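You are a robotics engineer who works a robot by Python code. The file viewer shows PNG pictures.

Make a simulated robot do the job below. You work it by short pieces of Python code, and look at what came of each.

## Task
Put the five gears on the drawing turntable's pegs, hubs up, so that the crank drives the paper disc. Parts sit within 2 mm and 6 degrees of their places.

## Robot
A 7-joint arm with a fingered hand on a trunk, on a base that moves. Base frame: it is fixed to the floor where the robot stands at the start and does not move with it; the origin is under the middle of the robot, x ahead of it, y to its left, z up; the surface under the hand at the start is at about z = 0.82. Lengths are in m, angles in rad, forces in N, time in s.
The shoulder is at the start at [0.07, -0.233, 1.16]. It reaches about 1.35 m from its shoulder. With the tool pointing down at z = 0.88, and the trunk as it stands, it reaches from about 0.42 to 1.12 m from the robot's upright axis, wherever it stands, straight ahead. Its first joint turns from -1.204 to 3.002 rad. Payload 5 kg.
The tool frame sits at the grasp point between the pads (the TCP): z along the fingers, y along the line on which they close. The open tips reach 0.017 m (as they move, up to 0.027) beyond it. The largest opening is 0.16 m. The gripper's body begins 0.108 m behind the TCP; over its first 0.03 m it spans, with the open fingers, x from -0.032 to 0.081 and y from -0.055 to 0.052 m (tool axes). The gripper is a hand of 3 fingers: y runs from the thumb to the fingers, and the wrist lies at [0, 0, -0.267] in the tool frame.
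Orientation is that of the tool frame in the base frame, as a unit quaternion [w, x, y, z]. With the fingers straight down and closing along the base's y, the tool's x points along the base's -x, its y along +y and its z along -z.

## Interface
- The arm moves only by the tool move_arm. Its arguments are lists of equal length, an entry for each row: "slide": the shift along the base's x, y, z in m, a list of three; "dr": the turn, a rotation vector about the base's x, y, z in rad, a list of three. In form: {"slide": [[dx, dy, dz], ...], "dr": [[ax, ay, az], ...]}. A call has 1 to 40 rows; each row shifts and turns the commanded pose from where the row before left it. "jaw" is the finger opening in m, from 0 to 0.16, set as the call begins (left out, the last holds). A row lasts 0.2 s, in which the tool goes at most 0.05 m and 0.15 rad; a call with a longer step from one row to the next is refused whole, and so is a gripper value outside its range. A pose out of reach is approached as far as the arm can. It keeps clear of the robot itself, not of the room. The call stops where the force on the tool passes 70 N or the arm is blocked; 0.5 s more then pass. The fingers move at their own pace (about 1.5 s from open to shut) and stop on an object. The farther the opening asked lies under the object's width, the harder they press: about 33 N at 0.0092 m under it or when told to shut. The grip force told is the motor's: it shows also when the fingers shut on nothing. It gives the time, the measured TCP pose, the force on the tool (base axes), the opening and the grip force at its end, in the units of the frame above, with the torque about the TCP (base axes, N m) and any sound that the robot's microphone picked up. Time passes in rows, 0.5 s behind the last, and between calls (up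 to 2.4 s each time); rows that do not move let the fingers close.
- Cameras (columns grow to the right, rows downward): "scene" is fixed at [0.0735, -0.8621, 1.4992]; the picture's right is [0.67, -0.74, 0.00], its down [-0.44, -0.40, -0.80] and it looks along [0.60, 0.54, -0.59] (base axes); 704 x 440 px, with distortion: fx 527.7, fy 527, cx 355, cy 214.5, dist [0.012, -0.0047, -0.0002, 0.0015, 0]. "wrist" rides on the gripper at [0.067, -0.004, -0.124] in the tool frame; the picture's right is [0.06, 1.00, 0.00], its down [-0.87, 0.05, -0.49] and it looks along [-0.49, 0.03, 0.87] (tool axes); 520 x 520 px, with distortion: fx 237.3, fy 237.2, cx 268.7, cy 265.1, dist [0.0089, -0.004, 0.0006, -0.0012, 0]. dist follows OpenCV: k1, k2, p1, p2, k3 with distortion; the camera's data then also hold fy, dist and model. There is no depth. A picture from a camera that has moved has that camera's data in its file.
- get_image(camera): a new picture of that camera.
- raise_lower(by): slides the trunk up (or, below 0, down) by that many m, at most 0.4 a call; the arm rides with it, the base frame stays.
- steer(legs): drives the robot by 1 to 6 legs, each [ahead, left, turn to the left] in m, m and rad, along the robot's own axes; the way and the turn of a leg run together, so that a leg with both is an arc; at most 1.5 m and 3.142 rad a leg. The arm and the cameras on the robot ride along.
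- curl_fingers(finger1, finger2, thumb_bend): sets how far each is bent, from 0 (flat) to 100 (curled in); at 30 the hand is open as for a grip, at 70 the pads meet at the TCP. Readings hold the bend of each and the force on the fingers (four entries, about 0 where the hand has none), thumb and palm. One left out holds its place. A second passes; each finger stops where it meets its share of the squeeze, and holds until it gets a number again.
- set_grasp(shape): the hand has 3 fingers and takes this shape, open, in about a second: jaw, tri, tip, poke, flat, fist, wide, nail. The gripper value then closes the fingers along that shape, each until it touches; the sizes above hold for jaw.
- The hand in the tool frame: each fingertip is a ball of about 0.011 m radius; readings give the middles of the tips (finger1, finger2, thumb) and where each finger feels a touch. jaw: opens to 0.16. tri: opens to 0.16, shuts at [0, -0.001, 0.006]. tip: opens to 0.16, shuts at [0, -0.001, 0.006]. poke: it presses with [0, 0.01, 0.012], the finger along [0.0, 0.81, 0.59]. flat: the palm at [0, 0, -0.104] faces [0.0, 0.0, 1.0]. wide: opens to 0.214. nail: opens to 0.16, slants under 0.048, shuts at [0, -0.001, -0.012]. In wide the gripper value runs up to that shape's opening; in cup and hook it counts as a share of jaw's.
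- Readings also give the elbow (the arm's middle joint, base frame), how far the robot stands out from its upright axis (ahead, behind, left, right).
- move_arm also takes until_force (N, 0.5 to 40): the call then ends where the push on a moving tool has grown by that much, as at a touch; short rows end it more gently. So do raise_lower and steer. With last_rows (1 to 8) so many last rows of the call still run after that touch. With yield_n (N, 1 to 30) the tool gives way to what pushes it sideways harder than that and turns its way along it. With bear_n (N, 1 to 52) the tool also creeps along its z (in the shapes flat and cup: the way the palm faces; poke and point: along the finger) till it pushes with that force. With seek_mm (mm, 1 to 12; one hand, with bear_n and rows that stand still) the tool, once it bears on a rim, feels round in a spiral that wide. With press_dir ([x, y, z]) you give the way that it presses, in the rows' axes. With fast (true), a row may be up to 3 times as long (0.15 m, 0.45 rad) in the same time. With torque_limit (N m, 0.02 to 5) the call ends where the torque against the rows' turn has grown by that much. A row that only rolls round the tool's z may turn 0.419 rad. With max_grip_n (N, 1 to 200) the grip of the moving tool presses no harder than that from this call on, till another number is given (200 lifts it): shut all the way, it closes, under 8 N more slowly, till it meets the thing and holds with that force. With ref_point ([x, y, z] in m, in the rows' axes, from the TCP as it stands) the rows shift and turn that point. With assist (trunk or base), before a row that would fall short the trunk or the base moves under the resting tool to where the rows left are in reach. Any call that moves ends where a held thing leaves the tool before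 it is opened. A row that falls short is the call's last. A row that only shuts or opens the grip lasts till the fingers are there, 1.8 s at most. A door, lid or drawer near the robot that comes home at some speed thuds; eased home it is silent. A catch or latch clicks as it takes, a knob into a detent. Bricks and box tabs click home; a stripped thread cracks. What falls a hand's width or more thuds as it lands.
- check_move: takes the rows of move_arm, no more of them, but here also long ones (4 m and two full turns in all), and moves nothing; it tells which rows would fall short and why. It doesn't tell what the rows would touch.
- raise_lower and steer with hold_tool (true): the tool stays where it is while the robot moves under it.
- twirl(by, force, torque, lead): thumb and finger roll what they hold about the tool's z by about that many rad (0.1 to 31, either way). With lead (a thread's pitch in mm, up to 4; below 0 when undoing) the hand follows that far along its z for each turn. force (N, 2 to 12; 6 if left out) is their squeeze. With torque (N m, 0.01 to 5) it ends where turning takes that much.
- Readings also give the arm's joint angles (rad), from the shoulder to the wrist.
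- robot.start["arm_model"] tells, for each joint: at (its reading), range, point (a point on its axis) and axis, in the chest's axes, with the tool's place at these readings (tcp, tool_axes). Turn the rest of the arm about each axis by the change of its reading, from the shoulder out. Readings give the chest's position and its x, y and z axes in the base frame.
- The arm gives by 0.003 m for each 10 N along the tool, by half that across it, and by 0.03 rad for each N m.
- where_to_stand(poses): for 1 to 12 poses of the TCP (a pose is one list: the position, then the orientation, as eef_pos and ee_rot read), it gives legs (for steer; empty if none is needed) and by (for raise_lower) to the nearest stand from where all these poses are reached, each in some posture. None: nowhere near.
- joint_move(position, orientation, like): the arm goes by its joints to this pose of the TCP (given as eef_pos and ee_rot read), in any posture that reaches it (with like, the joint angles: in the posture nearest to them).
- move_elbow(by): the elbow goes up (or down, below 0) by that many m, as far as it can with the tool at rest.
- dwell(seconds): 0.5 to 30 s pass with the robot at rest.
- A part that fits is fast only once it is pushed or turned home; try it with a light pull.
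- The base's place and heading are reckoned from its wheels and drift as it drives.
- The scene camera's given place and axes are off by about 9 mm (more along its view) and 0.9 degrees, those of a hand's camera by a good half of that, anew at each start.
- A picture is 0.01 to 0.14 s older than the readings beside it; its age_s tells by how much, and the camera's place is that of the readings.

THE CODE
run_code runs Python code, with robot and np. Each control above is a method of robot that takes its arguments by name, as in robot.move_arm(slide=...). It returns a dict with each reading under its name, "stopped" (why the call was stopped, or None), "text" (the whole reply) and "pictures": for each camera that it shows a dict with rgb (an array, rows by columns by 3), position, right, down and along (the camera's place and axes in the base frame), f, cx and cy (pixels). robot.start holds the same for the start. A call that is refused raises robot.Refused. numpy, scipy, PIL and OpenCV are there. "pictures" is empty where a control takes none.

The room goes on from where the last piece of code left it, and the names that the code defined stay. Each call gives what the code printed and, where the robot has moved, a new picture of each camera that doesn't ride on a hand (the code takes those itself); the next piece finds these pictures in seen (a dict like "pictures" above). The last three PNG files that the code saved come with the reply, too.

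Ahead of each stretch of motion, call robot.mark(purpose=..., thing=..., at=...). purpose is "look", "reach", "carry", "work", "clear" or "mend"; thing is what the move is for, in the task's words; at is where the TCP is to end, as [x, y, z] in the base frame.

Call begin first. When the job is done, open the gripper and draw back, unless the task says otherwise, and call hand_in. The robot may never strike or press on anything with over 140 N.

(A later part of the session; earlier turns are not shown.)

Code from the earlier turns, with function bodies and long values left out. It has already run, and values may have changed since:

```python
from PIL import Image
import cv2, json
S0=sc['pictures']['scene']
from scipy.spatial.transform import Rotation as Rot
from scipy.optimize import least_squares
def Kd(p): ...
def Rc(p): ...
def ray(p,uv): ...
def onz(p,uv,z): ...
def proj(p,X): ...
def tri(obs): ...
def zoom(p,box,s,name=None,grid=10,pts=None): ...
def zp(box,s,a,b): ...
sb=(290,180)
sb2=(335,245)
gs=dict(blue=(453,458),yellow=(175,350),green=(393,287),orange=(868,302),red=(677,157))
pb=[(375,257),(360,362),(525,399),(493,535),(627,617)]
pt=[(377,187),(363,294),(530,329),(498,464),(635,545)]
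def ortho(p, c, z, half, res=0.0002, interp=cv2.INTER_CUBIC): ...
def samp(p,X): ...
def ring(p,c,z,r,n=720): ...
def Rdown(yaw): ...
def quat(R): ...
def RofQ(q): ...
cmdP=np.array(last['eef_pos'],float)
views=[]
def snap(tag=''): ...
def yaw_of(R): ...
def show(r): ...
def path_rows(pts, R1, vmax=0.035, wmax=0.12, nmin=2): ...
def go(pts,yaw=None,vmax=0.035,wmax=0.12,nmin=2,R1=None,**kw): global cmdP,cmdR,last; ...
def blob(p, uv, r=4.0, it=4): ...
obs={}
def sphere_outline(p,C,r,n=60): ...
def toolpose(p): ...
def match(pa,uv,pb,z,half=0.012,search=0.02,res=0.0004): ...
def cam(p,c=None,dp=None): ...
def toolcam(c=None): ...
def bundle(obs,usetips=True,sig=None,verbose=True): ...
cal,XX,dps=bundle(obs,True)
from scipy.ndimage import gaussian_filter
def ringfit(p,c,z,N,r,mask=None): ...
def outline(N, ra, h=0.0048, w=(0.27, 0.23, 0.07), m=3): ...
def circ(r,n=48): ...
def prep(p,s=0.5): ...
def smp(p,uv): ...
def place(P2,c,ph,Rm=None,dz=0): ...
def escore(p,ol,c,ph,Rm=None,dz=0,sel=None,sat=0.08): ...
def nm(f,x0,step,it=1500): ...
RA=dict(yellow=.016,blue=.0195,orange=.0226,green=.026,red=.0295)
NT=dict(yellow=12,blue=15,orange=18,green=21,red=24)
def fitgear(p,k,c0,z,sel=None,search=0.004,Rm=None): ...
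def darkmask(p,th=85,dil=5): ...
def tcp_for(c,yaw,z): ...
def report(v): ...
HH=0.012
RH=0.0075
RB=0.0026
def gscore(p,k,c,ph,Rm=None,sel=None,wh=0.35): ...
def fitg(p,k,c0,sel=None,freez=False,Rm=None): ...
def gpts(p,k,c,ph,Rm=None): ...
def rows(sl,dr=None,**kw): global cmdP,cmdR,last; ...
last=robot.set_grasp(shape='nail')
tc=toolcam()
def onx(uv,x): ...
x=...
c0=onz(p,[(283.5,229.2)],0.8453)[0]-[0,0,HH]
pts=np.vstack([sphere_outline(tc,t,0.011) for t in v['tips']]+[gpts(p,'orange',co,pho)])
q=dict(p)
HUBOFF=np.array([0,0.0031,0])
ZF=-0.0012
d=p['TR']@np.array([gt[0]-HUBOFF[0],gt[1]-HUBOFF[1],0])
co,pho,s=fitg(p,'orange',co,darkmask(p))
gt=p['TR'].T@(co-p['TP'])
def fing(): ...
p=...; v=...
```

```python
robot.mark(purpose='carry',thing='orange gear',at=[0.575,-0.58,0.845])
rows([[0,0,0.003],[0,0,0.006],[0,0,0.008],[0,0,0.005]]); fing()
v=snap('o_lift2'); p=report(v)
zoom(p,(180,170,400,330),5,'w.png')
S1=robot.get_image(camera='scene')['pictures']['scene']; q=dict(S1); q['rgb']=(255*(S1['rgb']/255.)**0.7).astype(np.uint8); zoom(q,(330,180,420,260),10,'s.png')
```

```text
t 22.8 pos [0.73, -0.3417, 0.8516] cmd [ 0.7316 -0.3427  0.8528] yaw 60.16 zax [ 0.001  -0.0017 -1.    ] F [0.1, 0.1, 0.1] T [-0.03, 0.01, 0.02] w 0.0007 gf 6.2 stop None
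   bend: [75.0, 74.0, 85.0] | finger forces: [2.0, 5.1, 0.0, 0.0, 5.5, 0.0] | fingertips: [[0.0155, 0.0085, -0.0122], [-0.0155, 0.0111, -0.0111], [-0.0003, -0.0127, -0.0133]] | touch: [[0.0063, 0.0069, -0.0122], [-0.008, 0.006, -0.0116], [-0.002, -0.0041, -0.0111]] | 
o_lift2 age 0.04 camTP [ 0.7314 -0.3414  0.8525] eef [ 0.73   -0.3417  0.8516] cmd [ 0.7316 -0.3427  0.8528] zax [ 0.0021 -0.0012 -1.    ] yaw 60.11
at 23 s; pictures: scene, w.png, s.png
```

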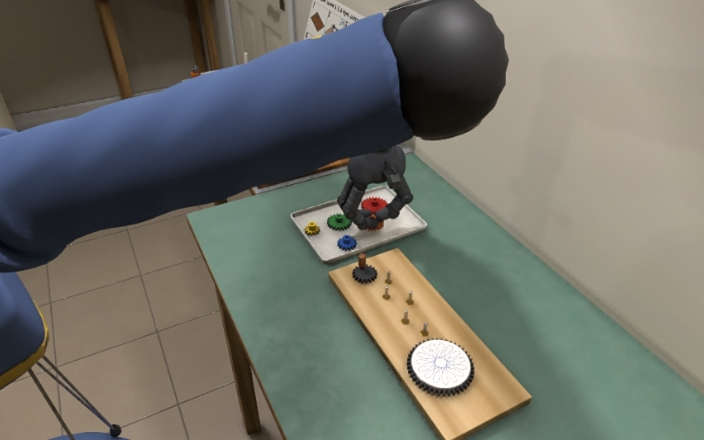

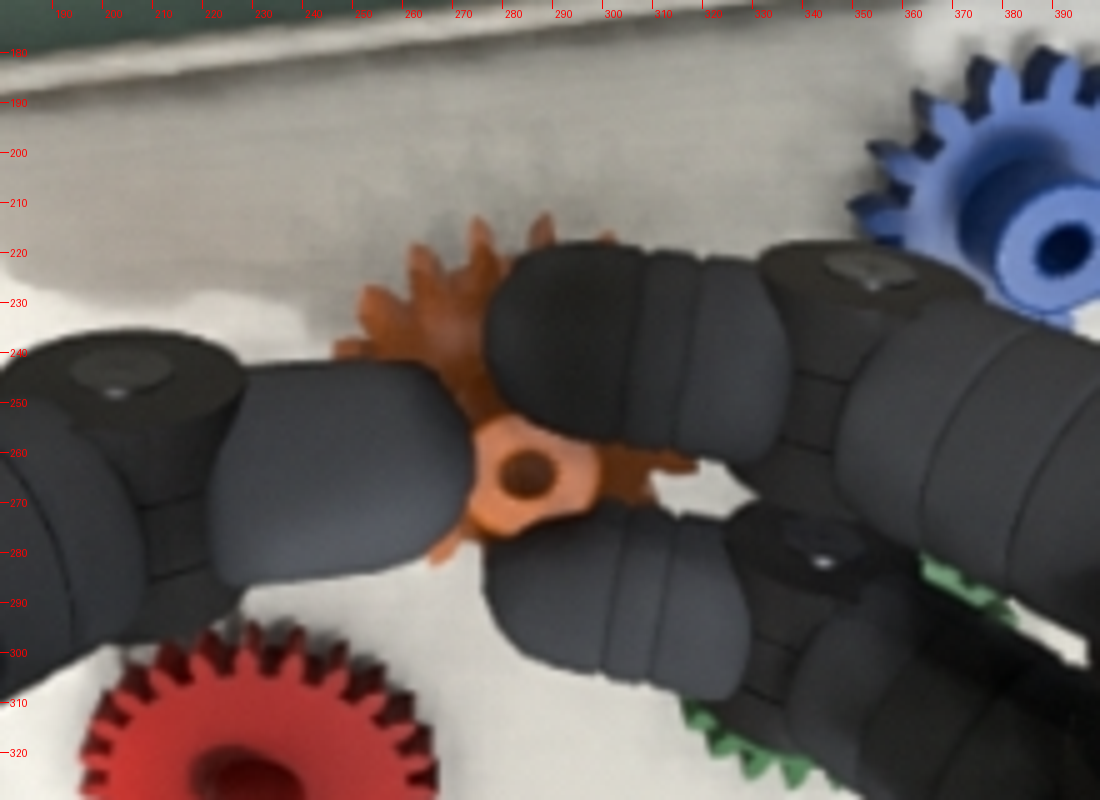

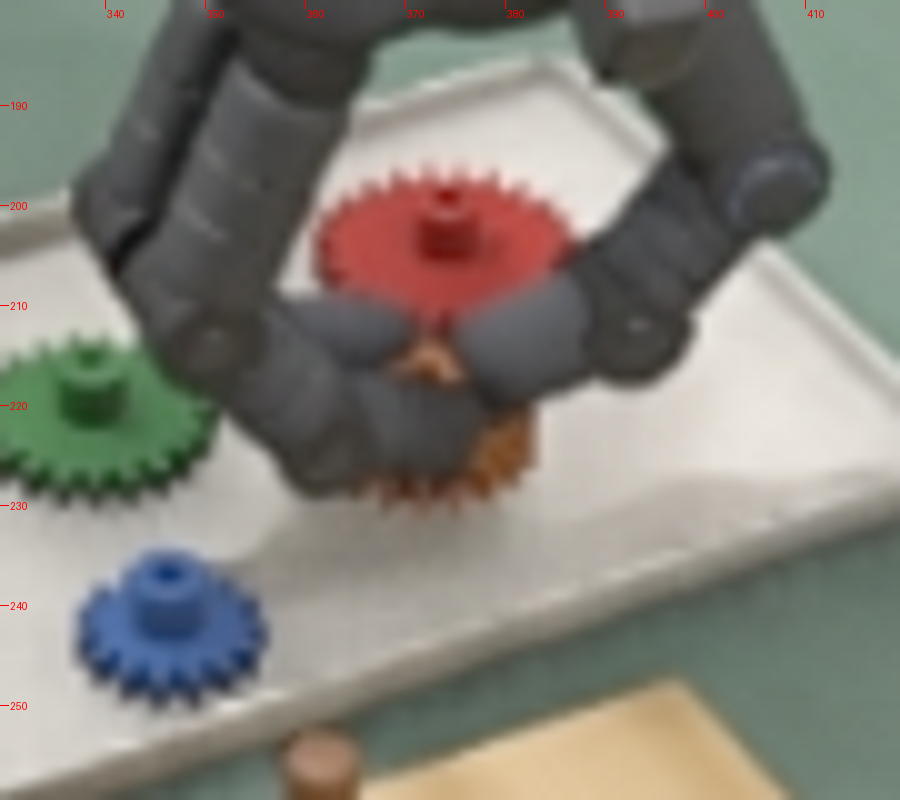

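```python
def silhouette(p,k,c,ph,Rm,T,box,ss=6,ra=None,w=(0.27,0.23,0.07),h=0.0042):
    x0,y0,x1,y1=box; im=np.zeros(((y1-y0)*ss,(x1-x0)*ss),np.uint8)
    P=outline(NT[k],ra or RA[k],h,w,m=1)[0]
    f=lambda X:np.round(((proj(p,X)-[x0,y0]+.5)*ss-.5)*16).astype(np.int32)
    for dz in np.linspace(0,-T,7): cv2.fillPoly(im,[f(place(P,c,ph,Rm,dz))],255,cv2.LINE_8,4)
    cv2.fillPoly(im,[cv2.convexHull(np.vstack([f(place(circ(RH)[0],c,0,Rm,dz)) for dz in (0,HH)]))],255,cv2.LINE_8,4)
    return gaussian_filter(cv2.resize(im.astype(np.float32)/255,(x1-x0,y1-y0),interpolation=cv2.INTER_AREA),0.7)
vg=views[-2]; vl=views[-1]
ims=[]
for vv in (views[-3],vg,vl):
    q=dict(vv); q['rgb']=(255*(vv['rgb']/255.)**0.6).astype(np.uint8); ims.append(np.array(zoom(q,(240,205,325,292),7)))
Image.fromarray(np.hstack(ims)).save('w.png')
for vv in (vg,vl): print(blob(vv,(284.5,264),6.5))
```

```text
[284.75078059 264.64666146]
[285.17495787 264.53024156]
at 23 s; pictures: w.png
```

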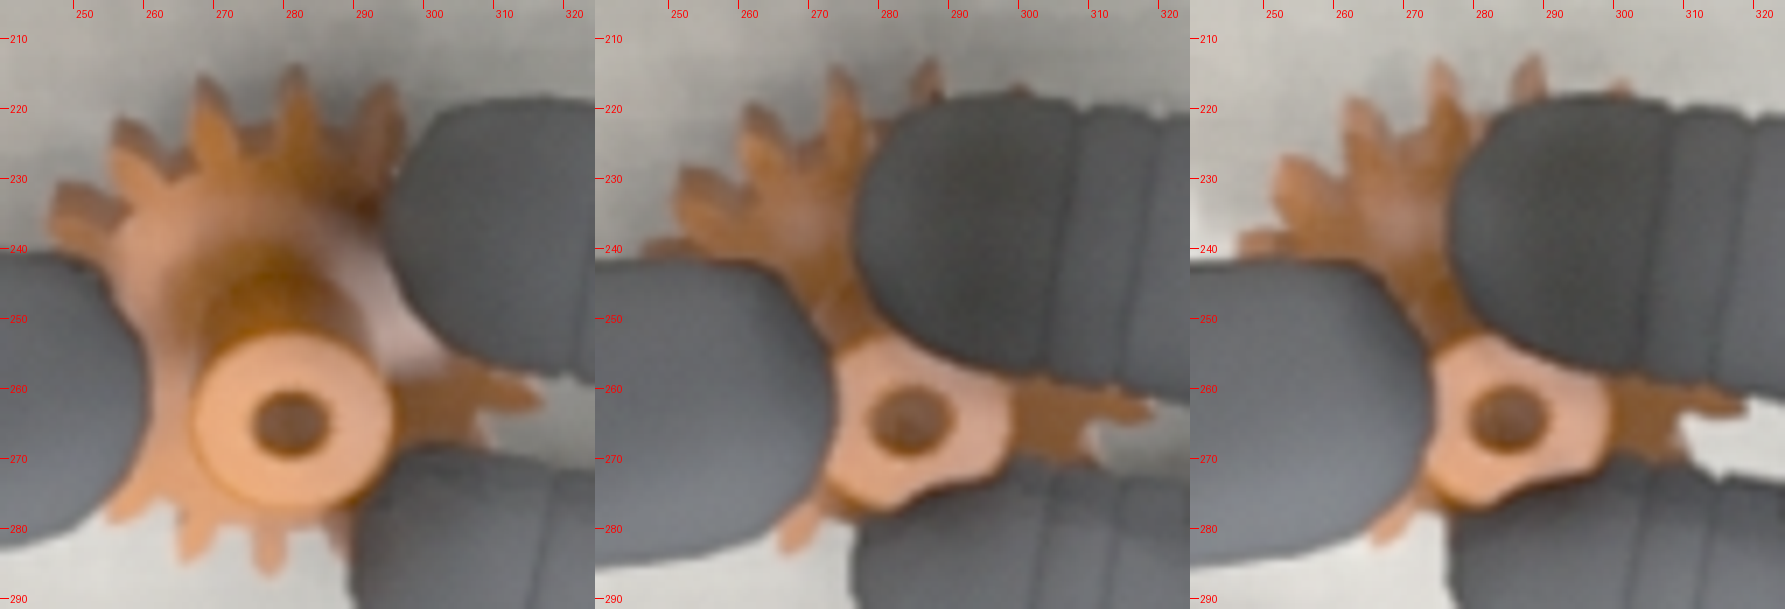

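```python
from scipy.ndimage import maximum_filter, binary_dilation, binary_opening
def alpha_of(p,box):
    x0,y0,x1,y1=box; im=p['rgb'][y0:y1,x0:x1].astype(float); ch=gaussian_filter(im.max(2)-im.min(2),0.4)
    bg=np.median(ch[(ch<22)&(im.max(2)>105)]); loc=gaussian_filter(maximum_filter(ch,3),0.8)
    a=np.clip((ch-bg)/np.maximum(loc-bg,22),0,1)
    fm=binary_opening((im[...,2]>=im[...,0]-3)&(im.max(2)<125)&(ch<20)|((im.max(2)<70)&(ch<14)),np.ones((5,5)))
    return a,~binary_dilation(fm,iterations=2)
GT=0.006; TW=(0.27,0.23,0.07); TH=0.0042
def fit_tool(p,k,c0,ph0,box=(235,195,335,305),tilt=True,shape=False,name=None,zs=0.001,extra=None):
    tc=toolcam(); tc['rgb']=p['rgb']; tc.pop('fl',None)
    a,m=alpha_of(p,box); sel=darkmask(p,th=110,dil=3)
    if extra is not None: m=m&extra
    F=np.diag([1.,-1,-1])   # gear up = -tool z
    def un(x): return x[:3],x[3],Rot.from_rotvec([x[4],x[5],0]).as_matrix()@F
    # bore and hub top centre from edges
    def hs(y): return escore(tc,circ(RH),[y[0],y[1],c0[2]-HH],0,F,0,sel)+escore(tc,circ(RB+.0002,24),[y[0],y[1],c0[2]-HH],0,F,0,sel)
    g=np.arange(-.003,.0031,.0005); y0=max([(c0[0]+i,c0[1]+j) for i in g for j in g],key=hs)
    y,_=nm(hs,y0,[.0003,.0003]); huv=proj(tc,[y[0],y[1],c0[2]-HH])[0]
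    def res(x):
        c,ph,Rm=un(x); kw=dict(ra=x[7],w=tuple(x[8:11]),h=x[11]) if shape else dict(w=TW,h=TH)
        s=silhouette(tc,k,c,ph,Rm,x[6] if shape else GT,box,**kw)
        return np.r_[((s-a)*m).ravel()/0.35,(proj(tc,c+Rm@[0,0,HH])[0]-huv)/0.12,(x[2]-c0[2])/zs,x[4:6]/(0.08 if tilt else 0.001)]
    x=np.array([y[0],y[1],c0[2],ph0 or 0,0,0]+([GT,RA[k],*TW,TH] if shape else []))
    if ph0 is None:
        phs=np.arange(16)/16*2*np.pi/NT[k]; x[3]=phs[np.argmin([(res(np.r_[x[:3],q,x[4:]])**2).sum() for q in phs])]
    st=np.array([1e-4,1e-4,3e-4,.005,.01,.01]+([4e-4,1e-4,.02,.02,.02,2e-4] if shape else []))
    def jac(x): return np.stack([(res(x+np.eye(len(x))[i]*st[i])-res(x-np.eye(len(x))[i]*st[i]))/(2*st[i]) for i in range(len(x))],1)
    s=least_squares(res,x,jac,x_scale=st,loss='soft_l1',max_nfev=25); x=s.x; c,ph,Rm=un(x)
    print(k,'face',(c*1000).round(2),'bottom',((c+Rm@[0,0,-GT])*1000).round(2),'hubtop',((c+Rm@[0,0,HH])*1000).round(2),'ph %.1f'%np.degrees(ph),'tilt',np.degrees(x[4:6]).round(1),x[6:].round(4),'cost %.0f'%s.cost)
    if name:
        q=dict(tc); q['rgb']=(255*(p['rgb']/255.)**0.7).astype(np.uint8)
        im=zoom(q,box,8,pts=np.vstack([gpts(tc,k,c,ph,Rm),proj(tc,place(outline(NT[k],RA[k],TH,TW,m=1)[0],c,ph,Rm,-GT))]))
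        sil=silhouette(tc,k,c,ph,Rm,GT,box,w=TW,h=TH); d=np.dstack([a*m,sil*m,0.3*~m]); d=cv2.resize((d*255).astype(np.uint8),im.size,interpolation=cv2.INTER_NEAREST)
        Image.fromarray(np.hstack([np.array(im),d])).save(name)
    return c,ph,Rm,x
vn=[q for q in views if q['tag']=='nail'][0]
r=fit_tool(vn,'orange',np.array([-.0007,.0067,.0533]),None,box=(245,185,315,260),tilt=False,shape=True)
r=fit_tool(views[-3],'orange',np.array([0,.0025,-.0015]),None,tilt=False,shape=True,name='w0.png')
GT,RA['orange'],TW,TH=r[3][6],r[3][7],tuple(r[3][8:11]),r[3][11]
r=fit_tool(views[-3],'orange',np.array([0,.0025,-.0015]),None)
r=fit_tool(vg,'orange',np.array([0,.004,-.0018]),None)
held=fit_tool(vl,'orange',np.array([0,.004,-.0018]),None,name='w.png')
```

```text
orange face [-0.57  6.83 52.45] bottom [-0.57  6.83 58.45] hubtop [-0.57  6.83 40.45] ph 1.5 tilt [-0.  0.] [0.005  0.0234 0.0867 0.4312 0.0507 0.0063] cost 133
orange face [-0.41  2.42 -1.85] bottom [-0.41  2.42  4.15] hubtop [ -0.41   2.43 -13.85] ph 1.5 tilt [ 0. -0.] [0.007  0.0232 0.1869 0.2461 0.1469 0.006 ] cost 279
orange face [-0.41  2.42 -1.8 ] bottom [-0.49  2.34  5.2 ] hubtop [ -0.27   2.55 -13.8 ] ph 1.3 tilt [ 0.6 -0.7] [] cost 276
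orange face [ 0.44  4.11 -2.59] bottom [0.47 4.02 4.42] hubtop [  0.39   4.26 -14.59] ph 17.6 tilt [0.7 0.2] [] cost 197
orange face [ 1.4   4.12 -3.28] bottom [1.62 3.93 3.72] hubtop [  1.03   4.46 -15.27] ph 16.3 tilt [1.6 1.8] [] cost 289
at 23 s; pictures: w0.png, w.png
```

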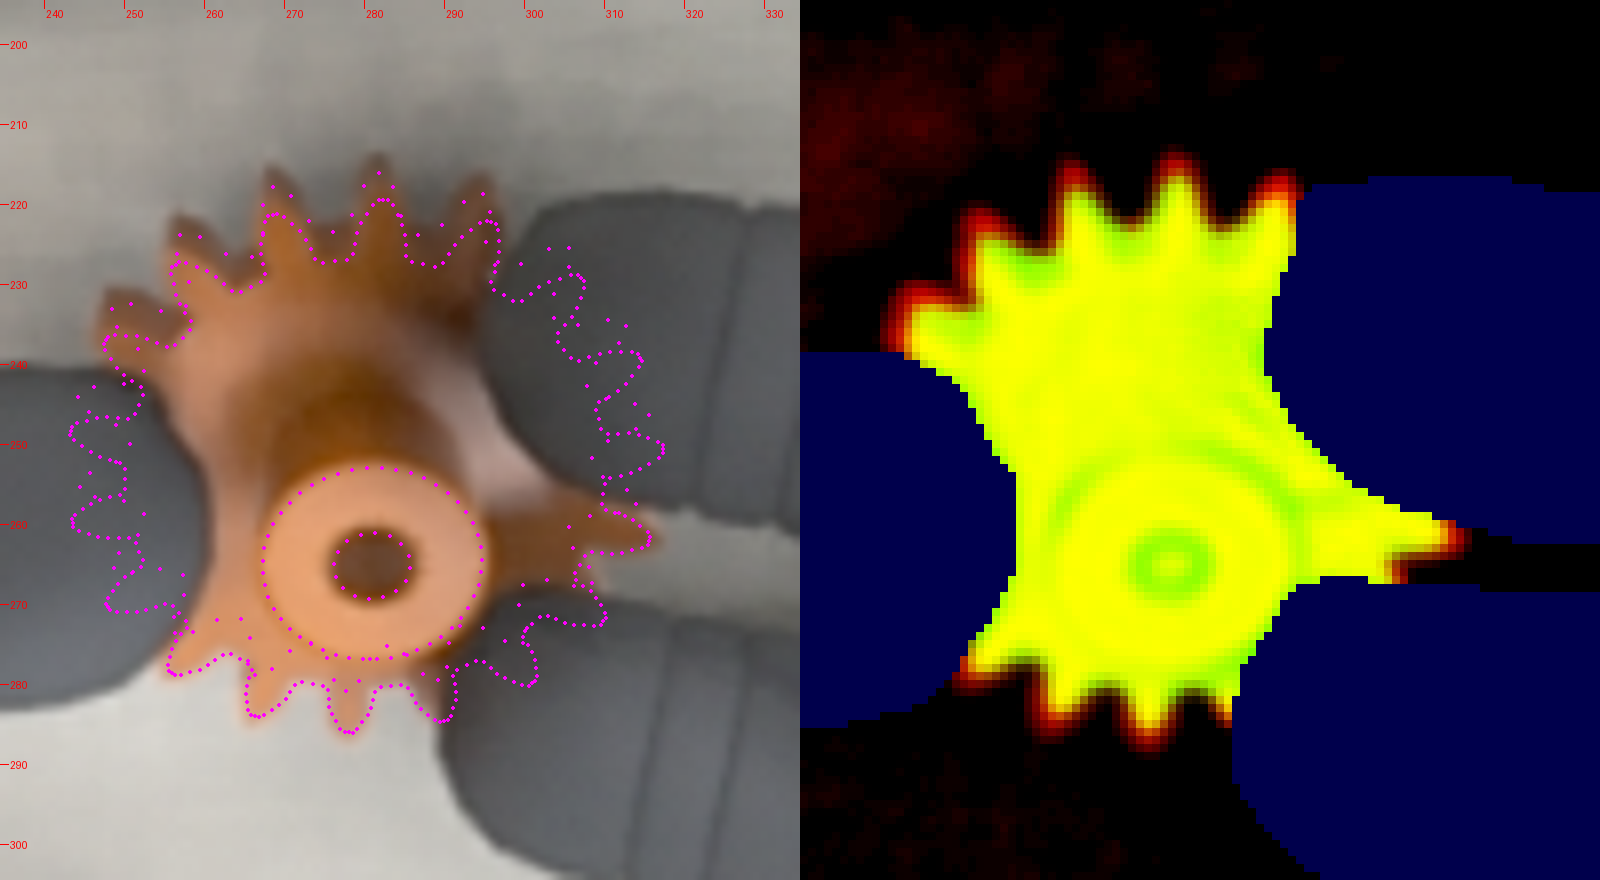

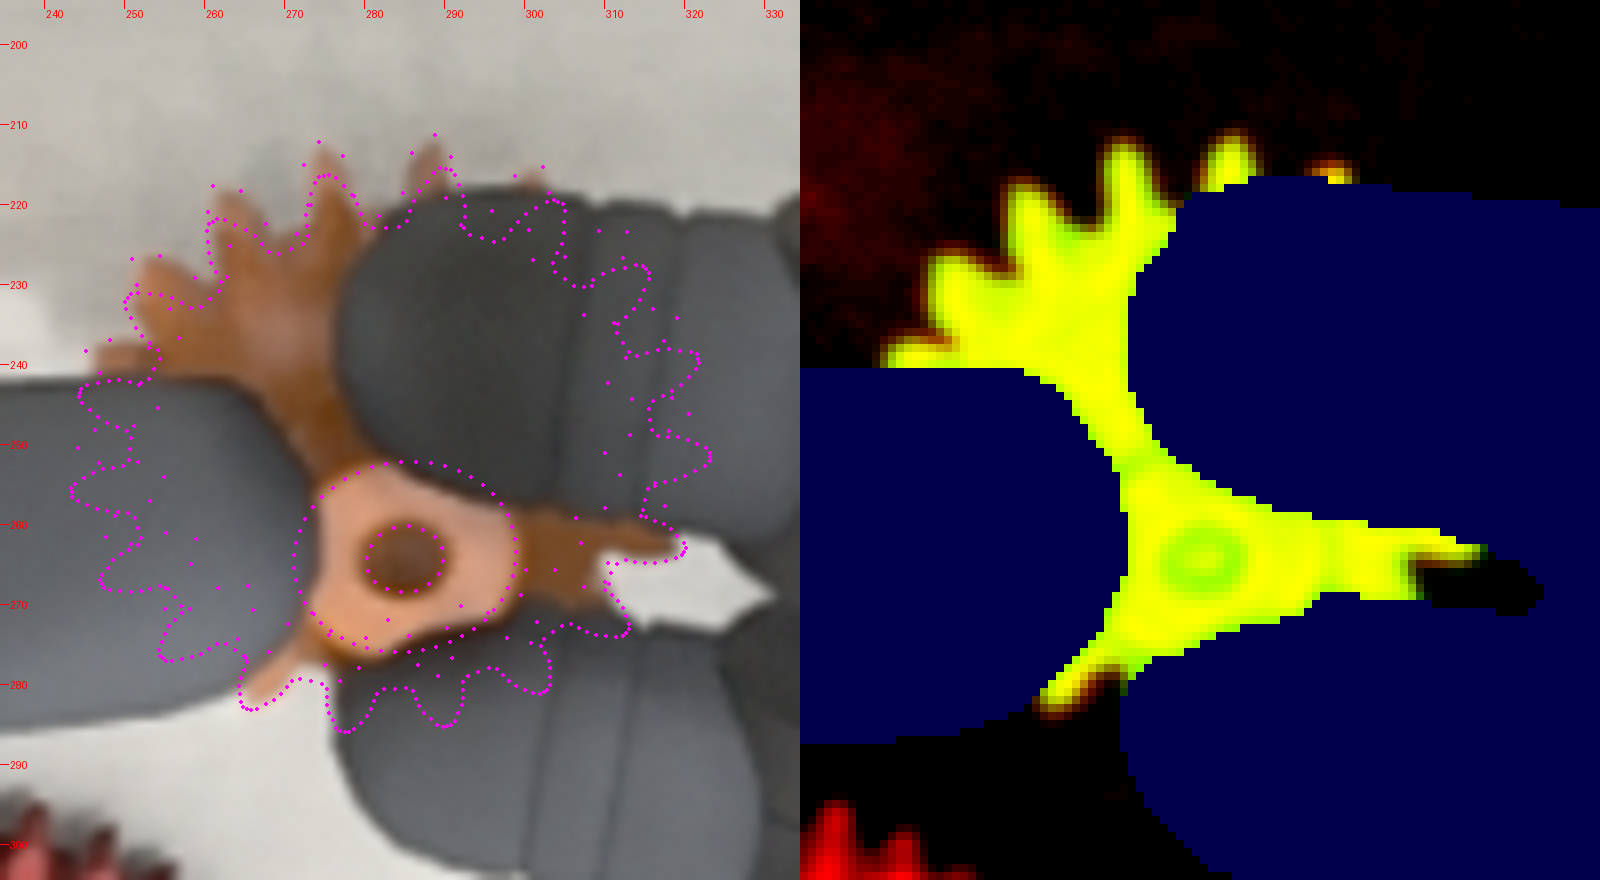

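```python
RA['orange']=0.0222; TW=(0.29,0.27,0.12); TH=0.0042; GT=0.008
vt=[q for q in views if q['tag']=='o_touch2'][0]
RA0=dict(RA); RA['orange']=0.0227
for vv in (vt,vg,vl): held=fit_tool(vv,'orange',np.array([0,.0035,-.0018]),None,zs=0.0001)
RA['orange']=0.0222
# pegs from the scene picture, tied to the wrist camera's frame by the hubs and the board corner
sob=[(XX[k],zp(sb,8,*gs[k])) for k in gs]+[(XX['board'],zp(sb2,7,440,20))]
def scam(x):
    q=dict(S0); Rw=Rot.from_rotvec(x[3:]).as_matrix()@Rc(S0); q.update(position=S0['position']+x[:3],right=Rw[0],down=Rw[1],along=Rw[2]); return q
s=least_squares(lambda x:np.r_[x[:3]/.008,x[3:]/.012,np.concatenate([(proj(scam(x),X)[0]-u)/.3 for X,u in sob])],np.zeros(6),x_scale=.001); SC=scam(s.x); print(s.x.round(4),s.fun.round(1))
ZB=0.840
PEG=onz(SC,[zp(sb2,7,*q) for q in pb],ZB+0.001); print(PEG.round(4),np.linalg.norm(np.diff(PEG,axis=0),axis=1))
for P_,q in zip(PEG,pt):
    zs=np.arange(0.85,0.88,.0002); e=[np.linalg.norm(proj(SC,[P_[0],P_[1],z])[0]-zp(sb2,7,*q)) for z in zs]; print('top',zs[np.argmin(e)].round(4),round(min(e),2))
CR=onz(SC,[zp(sb2,7,209,200)],ZB+.009)[0]; KN=onz(SC,[zp(sb2,7,191,160)],ZB+.009)[0]; print(CR,KN)
zs=np.arange(0.85,0.9,.0002); e=[np.linalg.norm(proj(SC,[KN[0],KN[1],z])[0]-zp(sb2,7,189,74)) for z in zs]; print('knob top',zs[np.argmin(e)])
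print('disc',onz(SC,[zp(sb2,7,742,822)],ZB+.014)[0])
```

```text
orange face [-0.58  2.45 -1.73] bottom [-0.58  2.34  6.27] hubtop [ -0.6    2.61 -13.73] ph 1.3 tilt [0.8 0.1] [] cost 363
orange face [-0.05  4.22 -1.81] bottom [-0.05  4.11  6.19] hubtop [ -0.05   4.38 -13.81] ph 17.9 tilt [0.8 0. ] [] cost 245
orange face [ 0.56  4.25 -1.82] bottom [0.8  3.97 6.18] hubtop [  0.19   4.66 -13.8 ] ph 16.5 tilt [2.  1.8] [] cost 350
[-0.0039  0.0031  0.0007  0.0091 -0.0177  0.0065] [-0.5  0.4  0.1  0.8 -1.5  0.5  1.2  0.5 -1.2  0.6 -0.2  0.1  1.5  0.4
  0.8 -0.1 -2.  -1.4]
[[ 0.6245 -0.4633  0.841 ]
 [ 0.5931 -0.4835  0.841 ]
 [ 0.6105 -0.521   0.841 ]
 [ 0.5704 -0.5414  0.841 ]
 [ 0.5713 -0.579   0.841 ]] [0.03728683 0.04134105 0.04498365 0.03760608]
top 0.8652 0.45
top 0.8644 0.27
top 0.865 0.39
top 0.865 0.37
top 0.8654 0.31
[ 0.60545739 -0.42381198  0.849     ] [ 0.61371997 -0.41063725  0.849     ]
knob top 0.8785999999999968
disc [ 0.53198639 -0.63511463  0.854     ]
at 23 s; pictures: none, as the robot has not moved
```

```python
robot.mark(purpose='carry',thing='orange gear',at=[0.568,-0.578,0.848])
go([[0.725,-0.35,0.93],[0.645,-0.515,0.925]],yaw=-25,vmax=0.03); fing()
v=snap('o_c1'); p=report(v)
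Image.fromarray(v['rgb']).resize((1040,1040),Image.LANCZOS).save('w.png')
```

```text
t 27.1 pos [0.6449, -0.5146, 0.922] cmd [ 0.645 -0.515  0.925] yaw -24.96 zax [-9.0e-04 -3.9e-03 -1.0e+00] F [0.3, -0.3, 0.5] T [-0.02, 0.0, 0.02] w 0.0007 gf 5.9 stop None
   bend: [75.0, 74.0, 61.0] | finger forces: [2.0, 5.6, 0.1, 0.1, 5.8, 0.1] | fingertips: [[0.0155, 0.0085, -0.0122], [-0.0155, 0.0112, -0.0125], [-0.0003, -0.0127, -0.0133]] | touch: [[0.0064, 0.0057, -0.0125], [-0.008, 0.0068, -0.0119], [-0.0023, -0.0041, -0.0123]] | 
o_c1 age 0.041 camTP [ 0.645  -0.5142  0.9215] eef [ 0.6449 -0.5146  0.922 ] cmd [ 0.645 -0.515  0.925] zax [-2.e-04 -6.e-04 -1.e+00] yaw -25.04
at 27 s; pictures: scene, w.png
```

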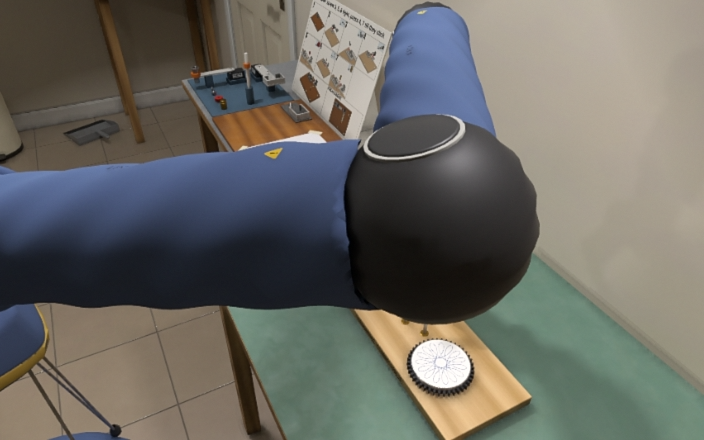

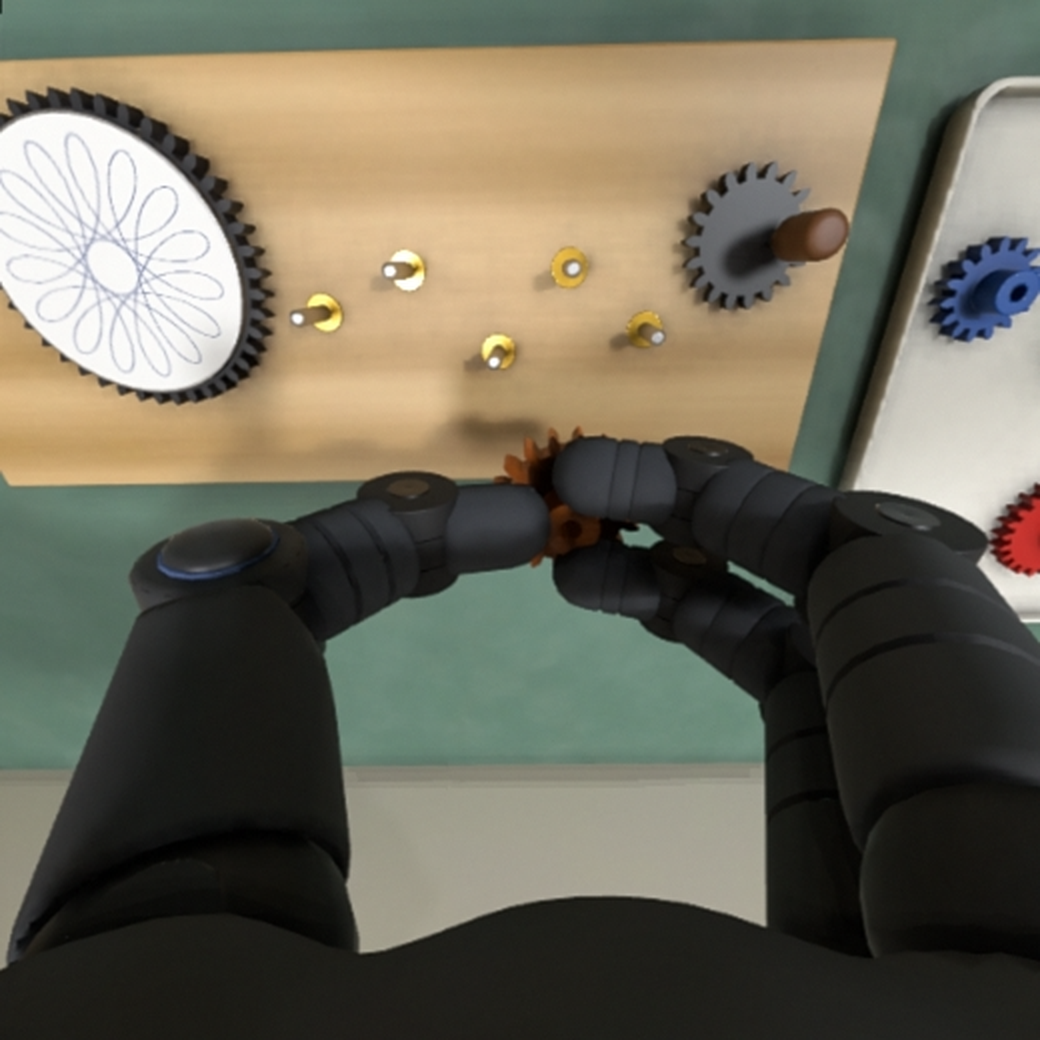

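```python
print(last['joint angles'],last['elbow'])
iC1=len(views)-1
zoom(p,(135,110,345,195),7,'w.png')
Image.fromarray(ortho(p,(0.57,-0.535),0.849,0.155,0.00025)).save('o.png')
```

```text
[2.327, 1.136, -2.279, 1.957, -1.463, 0.264, 1.162] [0.2756, -0.7329, 1.3203]
at 27 s; pictures: w.png, o.png
```

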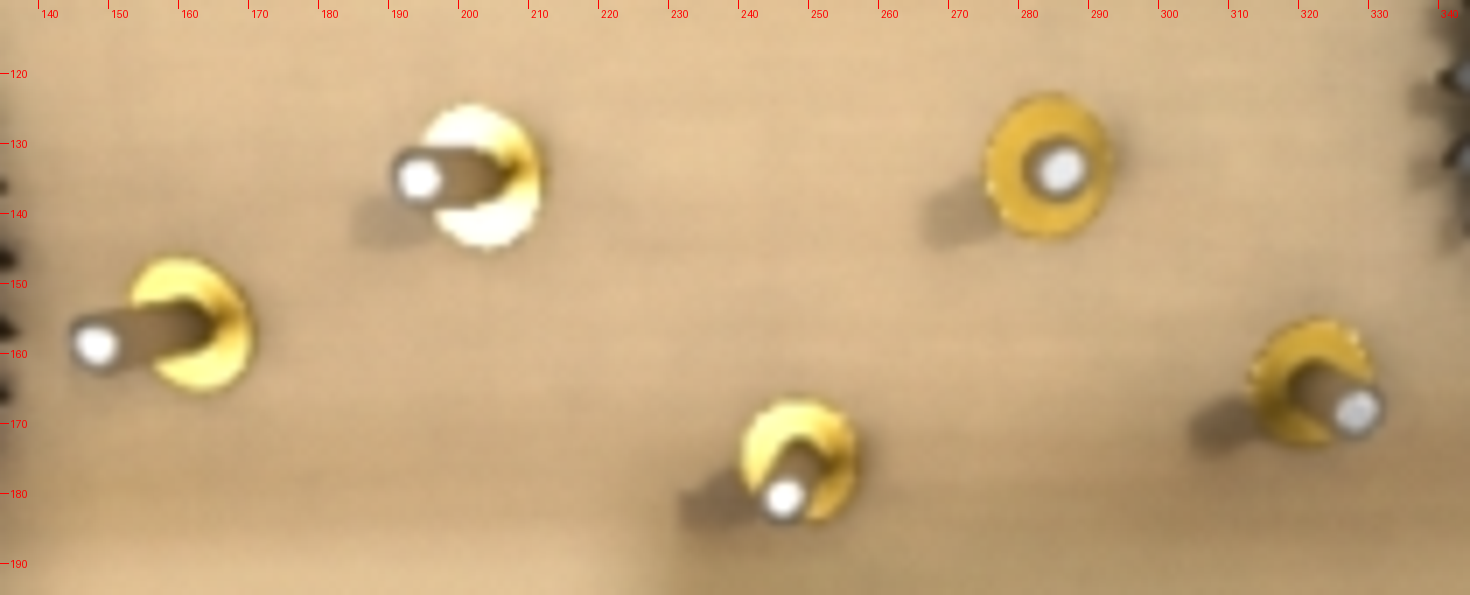

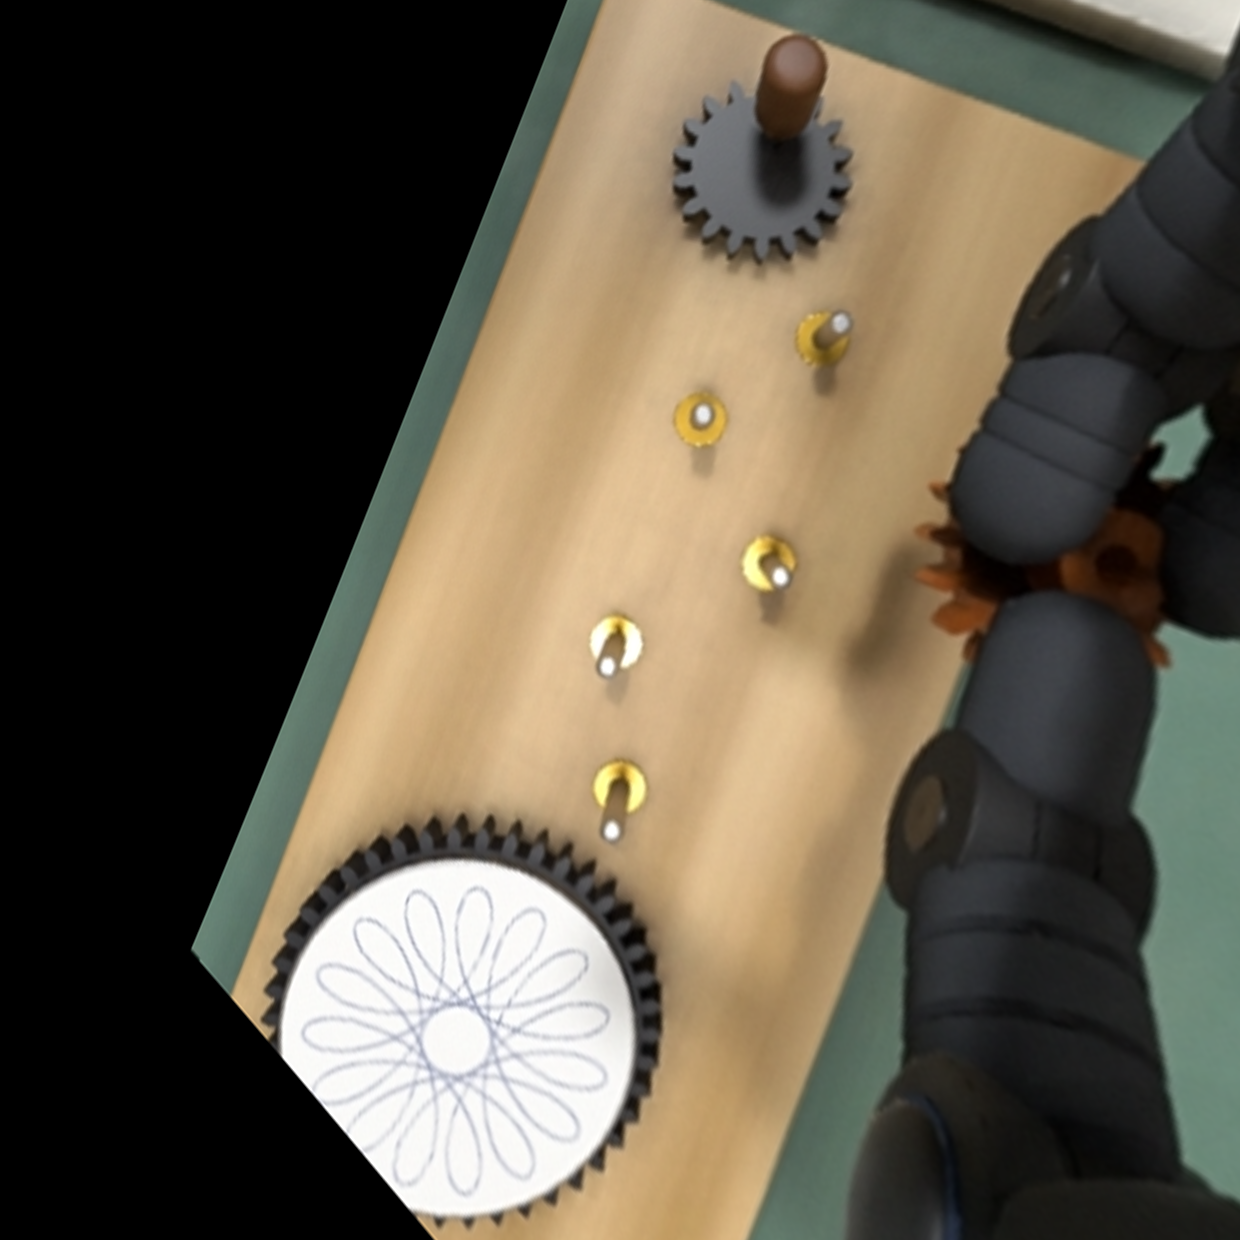

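```python
def bright(p,uv,r=4.0,it=5):
    q=dict(rgb=255-p['rgb'].min(2)[...,None].repeat(3,2)); return blob(q,uv,r,it)
b0=(135,110); tops=[(1357,411),(1063,170),(784,497),(420,178),(97,344)]; was=[(1312,382),(1049,166),(800,461),(480,176),(193,325)]
def fitcirc(p,c0,r,z,sel=None,freer=True):
    if freer:
        x,s=nm(lambda x:escore(p,circ(x[2],64),[x[0],x[1],z],0,sel=sel),[c0[0],c0[1],r],[.0003]*3); return x,s
    x,s=nm(lambda x:escore(p,circ(r,64),[x[0],x[1],z],0,sel=sel),[c0[0],c0[1]],[.0003]*2); return x,s
WASH=[]
for i in range(5):
    t=bright(p,zp(b0,7,*tops[i]),4); obs['P%d'%(i+1)]=[(iC1,t)]
    w,s=fitcirc(p,onz(p,[zp(b0,7,*was[i])],0.841)[0],0.0068,0.841); WASH.append(w[:2])
    zs=np.arange(0.85,0.88,.0001); e=[np.linalg.norm(proj(p,[w[0],w[1],z])[0]-t) for z in zs]
    print(i+1,t.round(2),'washer',w.round(4),round(s,2),'top z',zs[np.argmin(e)].round(4),round(min(e),2),onz(p,[t],0.865)[0].round(4))
WASH=np.array(WASH); print(np.linalg.norm(np.diff(WASH,axis=0),axis=1)*1000)
b=blob(p,(508.7,145.7),6); print('blue',b,proj(p,XX['blue'])); obs['blue'].append((iC1,b))
NT['crank']=18; RA['crank']=0.0222
cc=np.array([0.57+(762-620)*.00025,-0.535+(620-172)*.00025,0.849])
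for N in (17,18,19):
    ol=outline(N,RA['crank'],.0042); phs=np.arange(12)/12*2*np.pi/N; ph=phs[np.argmax([escore(p,ol,cc,a) for a in phs])]
    x,s=nm(lambda x:escore(p,outline(N,x[3],.0042),[x[0],x[1],cc[2]],x[2]),[cc[0],cc[1],ph,.0222],[.0003,.0003,.02,.0003]); print('crank',N,x.round(4),s)
dc=np.array([0.57+(458-620)*.00025,-0.535+(620-1040)*.00025,0.849])
x,s=fitcirc(p,dc,0.0445,0.849); print('paper',x,s)
dc=np.array([0.57+(462-620)*.00025,-0.535+(620-1028)*.00025,0.849])
for N in (40,41,42,43,44,45):
    ol=outline(N,0.0497,.0042); phs=np.arange(12)/12*2*np.pi/N; ph=phs[np.argmax([escore(p,ol,dc,a) for a in phs])]
    x,s=nm(lambda x:escore(p,outline(N,x[3],.0042),[x[0],x[1],dc[2]],x[2]),[dc[0],dc[1],ph,.0497],[.0003,.0003,.01,.0003]); print('disc',N,x.round(4),s)
pts=[cmdP,[0.583,-0.54,0.895],[0.569,-0.577,0.88],[0.569,-0.577,0.847]]
r=robot.check_move(slide=np.diff(np.array(pts),axis=0).tolist(),dr=[[0,0,np.radians(-82)],[0,0,0],[0,0,0]]); print(r['text'])
```

```text
1 [328.43 168.2 ] washer [ 0.6222 -0.4634  0.0074] 0.44 top z 0.8638 0.29 [ 0.6219 -0.4635  0.865 ]
2 [286.27 133.8 ] washer [ 0.5904 -0.4844  0.0071] 0.49 top z 0.8631 0.04 [ 0.5903 -0.4845  0.865 ]
3 [246.58 180.63] washer [ 0.6079 -0.522   0.0066] 0.6 top z 0.8651 0.26 [ 0.6081 -0.5218  0.865 ]
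4 [194.44 135.06] washer [ 0.5684 -0.5427  0.0067] 0.6 top z 0.8643 0.27 [ 0.5683 -0.5425  0.865 ]
5 [148.25 158.87] washer [ 0.5694 -0.5804  0.0066] 0.57 top z 0.8649 0.18 [ 0.5693 -0.5803  0.865 ]
[38.13288177 41.44877651 44.65648166 37.66569058]
Traceback (most recent call last):
  File "code32", line 16, in <module>
    b=blob(p,(508.7,145.7),6); print('blue',b,proj(p,XX['blue'])); obs['blue'].append((iC1,b))
  File "code9", line 8, in blob
    G=g[ys,xs]; lo=G[m].min(); hi=np.median(G[(np.hypot(xs-u,ys-vv)<=r+.7)&(np.hypot(xs-u,ys-vv)>r-.7)])
      ~^^^^^^^
IndexError: index 520 is out of bounds for axis 1 with size 520
at 27 s; pictures: none, as the robot has not moved
```

```python
def blob(p,uv,r=4.0,it=4):
    g=np.pad(p['rgb'].astype(float).max(2),20,mode='edge'); u,vv=uv
    for _ in range(it):
        ys,xs=np.mgrid[int(vv)-12:int(vv)+13,int(u)-12:int(u)+13]; dd=np.hypot(xs-u,ys-vv); m=dd<=r
        G=g[ys+20,xs+20]; lo=G[m].min(); hi=np.median(G[(dd<=r+.7)&(dd>r-.7)])
        w=np.clip((hi-G)/max(hi-lo,1)-0.25,0,0.4)*m; u=(w*xs).sum()/w.sum(); vv=(w*ys).sum()/w.sum()
    return np.array([u,vv])
b=blob(p,(508.7,145.7),6); print('blue',b,proj(p,XX['blue'])); obs['blue'].append((iC1,b))
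cc=np.array([0.57+(762-620)*.00025,-0.535+(620-172)*.00025,0.849])
for N in (17,18,19):
    ol=outline(N,0.0222,.0042); phs=np.arange(12)/12*2*np.pi/N; ph=phs[np.argmax([escore(p,ol,cc,a) for a in phs])]
    x,s=nm(lambda x:escore(p,outline(N,x[3],.0042),[x[0],x[1],cc[2]],x[2]),[cc[0],cc[1],ph,.0222],[.0003,.0003,.02,.0003]); print('crank',N,x.round(4),s)
dc=np.array([0.57+(458-620)*.00025,-0.535+(620-1040)*.00025,0.849])
x,s=fitcirc(p,dc,0.0445,0.849); print('paper',x,s)
dc=np.array([0.57+(462-620)*.00025,-0.535+(620-1028)*.00025,0.849])
for N in (40,41,42,43,44,45):
    ol=outline(N,0.0497,.0042); phs=np.arange(12)/12*2*np.pi/N; ph=phs[np.argmax([escore(p,ol,dc,a) for a in phs])]
    x,s=nm(lambda x:escore(p,outline(N,x[3],.0042),[x[0],x[1],dc[2]],x[2]),[dc[0],dc[1],ph,.0497],[.0003,.0003,.01,.0003]); print('disc',N,x.round(4),s)
pts=[cmdP,[0.583,-0.54,0.895],[0.569,-0.577,0.88],[0.569,-0.577,0.847]]
r=robot.check_move(slide=np.diff(np.array(pts),axis=0).tolist(),dr=[[0,0,np.radians(-82)],[0,0,0],[0,0,0]]); print(r['text'])
```

```text
blue [508.70974799 146.03141407] [[506.68779139 148.9787249 ]]
crank 17 [ 0.6052 -0.423   0.2922  0.0223] 0.4544958346865982
crank 18 [ 0.6056 -0.4228  0.1314  0.0227] 0.460417621237392
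crank 19 [ 0.6054 -0.4235  0.2119  0.023 ] 0.3990872847981386
paper [ 0.52929215 -0.63951667  0.04453028] 0.6672944023248788
disc 40 [ 0.5303 -0.6378  0.0375  0.0498] 0.4029714341899417
disc 41 [ 0.5315 -0.6374  0.1193  0.0492] 0.4421169790537342
disc 42 [ 0.5303 -0.6372  0.1121  0.05  ] 0.5366193452064398
disc 43 [ 0.5302 -0.6382 -0.003   0.0503] 0.45662105707685025
disc 44 [ 0.5304 -0.6372  0.0856  0.0498] 0.4028333711460115
disc 45 [ 0.5305 -0.6375 -0.0078  0.0498] 0.3998592733200949
every row is in reach
fingertips at the last pose, as now bent (base frame): [[0.582, -0.565, 0.857], [0.575, -0.594, 0.857], [0.556, -0.573, 0.858]]
at 27 s; pictures: scene
```

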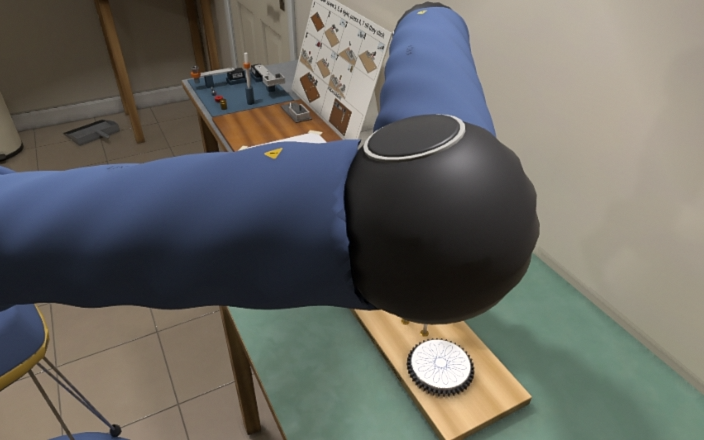

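```python
NT['disc']=42; RA['disc']=0.0498; NT['crank']=18; RA['crank']=0.0224
def mesh_phase(cA,phA,NA,cB,NB):
    th=np.arctan2(cB[1]-cA[1],cB[0]-cA[0]); fa=(th-phA)*NA/(2*np.pi)
    return (th+np.pi-(0.5-fa)*2*np.pi/NB)%(2*np.pi/NB)
def mesh_err(cA,phA,NA,cB,phB,NB):
    return (((phB-mesh_phase(cA,phA,NA,cB,NB))*NB/(2*np.pi))+.5)%1-.5
def yaw_for(phw,pht,N,near):
    y=np.degrees(phw-pht)-180; pit=360/N; return near+((y-near+pit/2)%pit-pit/2)
P5=np.array([0.5693,-0.5803]); DC=np.array([0.5303,-0.6372]); phD=0.1121
yw=yaw_for(mesh_phase(DC,phD,42,P5,18),held[1],18,-100); print(yw)
hb=held[0]+held[2]@[0,0,-GT]; o=Rdown(np.radians(yw)).apply(hb)
tg=np.array([P5[0]-o[0],P5[1]-o[1],0.886])
go([[tg[0]+0.01,tg[1]+0.01,0.92],tg],yaw=yw,vmax=0.03); fing(); print(last['joint angles'])
v=snap('o_c2'); p=report(v); iC2=len(views)-1
Image.fromarray(v['rgb']).resize((1040,1040),Image.LANCZOS).save('w.png')
```

```text
-96.19579522906062
t 29.9 pos [0.571, -0.5717, 0.8942] cmd [ 0.5653 -0.5807  0.886 ] yaw -87.57 zax [-0.0072  0.0041 -1.    ] F [-0.2, -0.4, -0.3] T [-0.01, 0.0, -0.03] w 0.0001 gf 5.3 stop None
   bend: [75.0, 74.0, 61.0] | finger forces: [2.1, 5.6, 0.0, 0.0, 5.5, 0.1] | fingertips: [[0.0155, 0.0085, -0.0122], [-0.0155, 0.0112, -0.0125], [-0.0003, -0.0127, -0.0133]] | touch: [[0.0056, 0.0068, -0.0112], [-0.0084, 0.006, -0.0124], [-0.0017, -0.0042, -0.012]] | 
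[2.569, 1.288, -2.546, 2.044, -1.466, 0.213, 2.168]
o_c2 age 0.02 camTP [ 0.5725 -0.5728  0.8953] eef [ 0.571  -0.5717  0.8942] cmd [ 0.5653 -0.5807  0.886 ] zax [-0.0048  0.0058 -1.    ] yaw -87.46
at 30 s; pictures: scene, w.png
```

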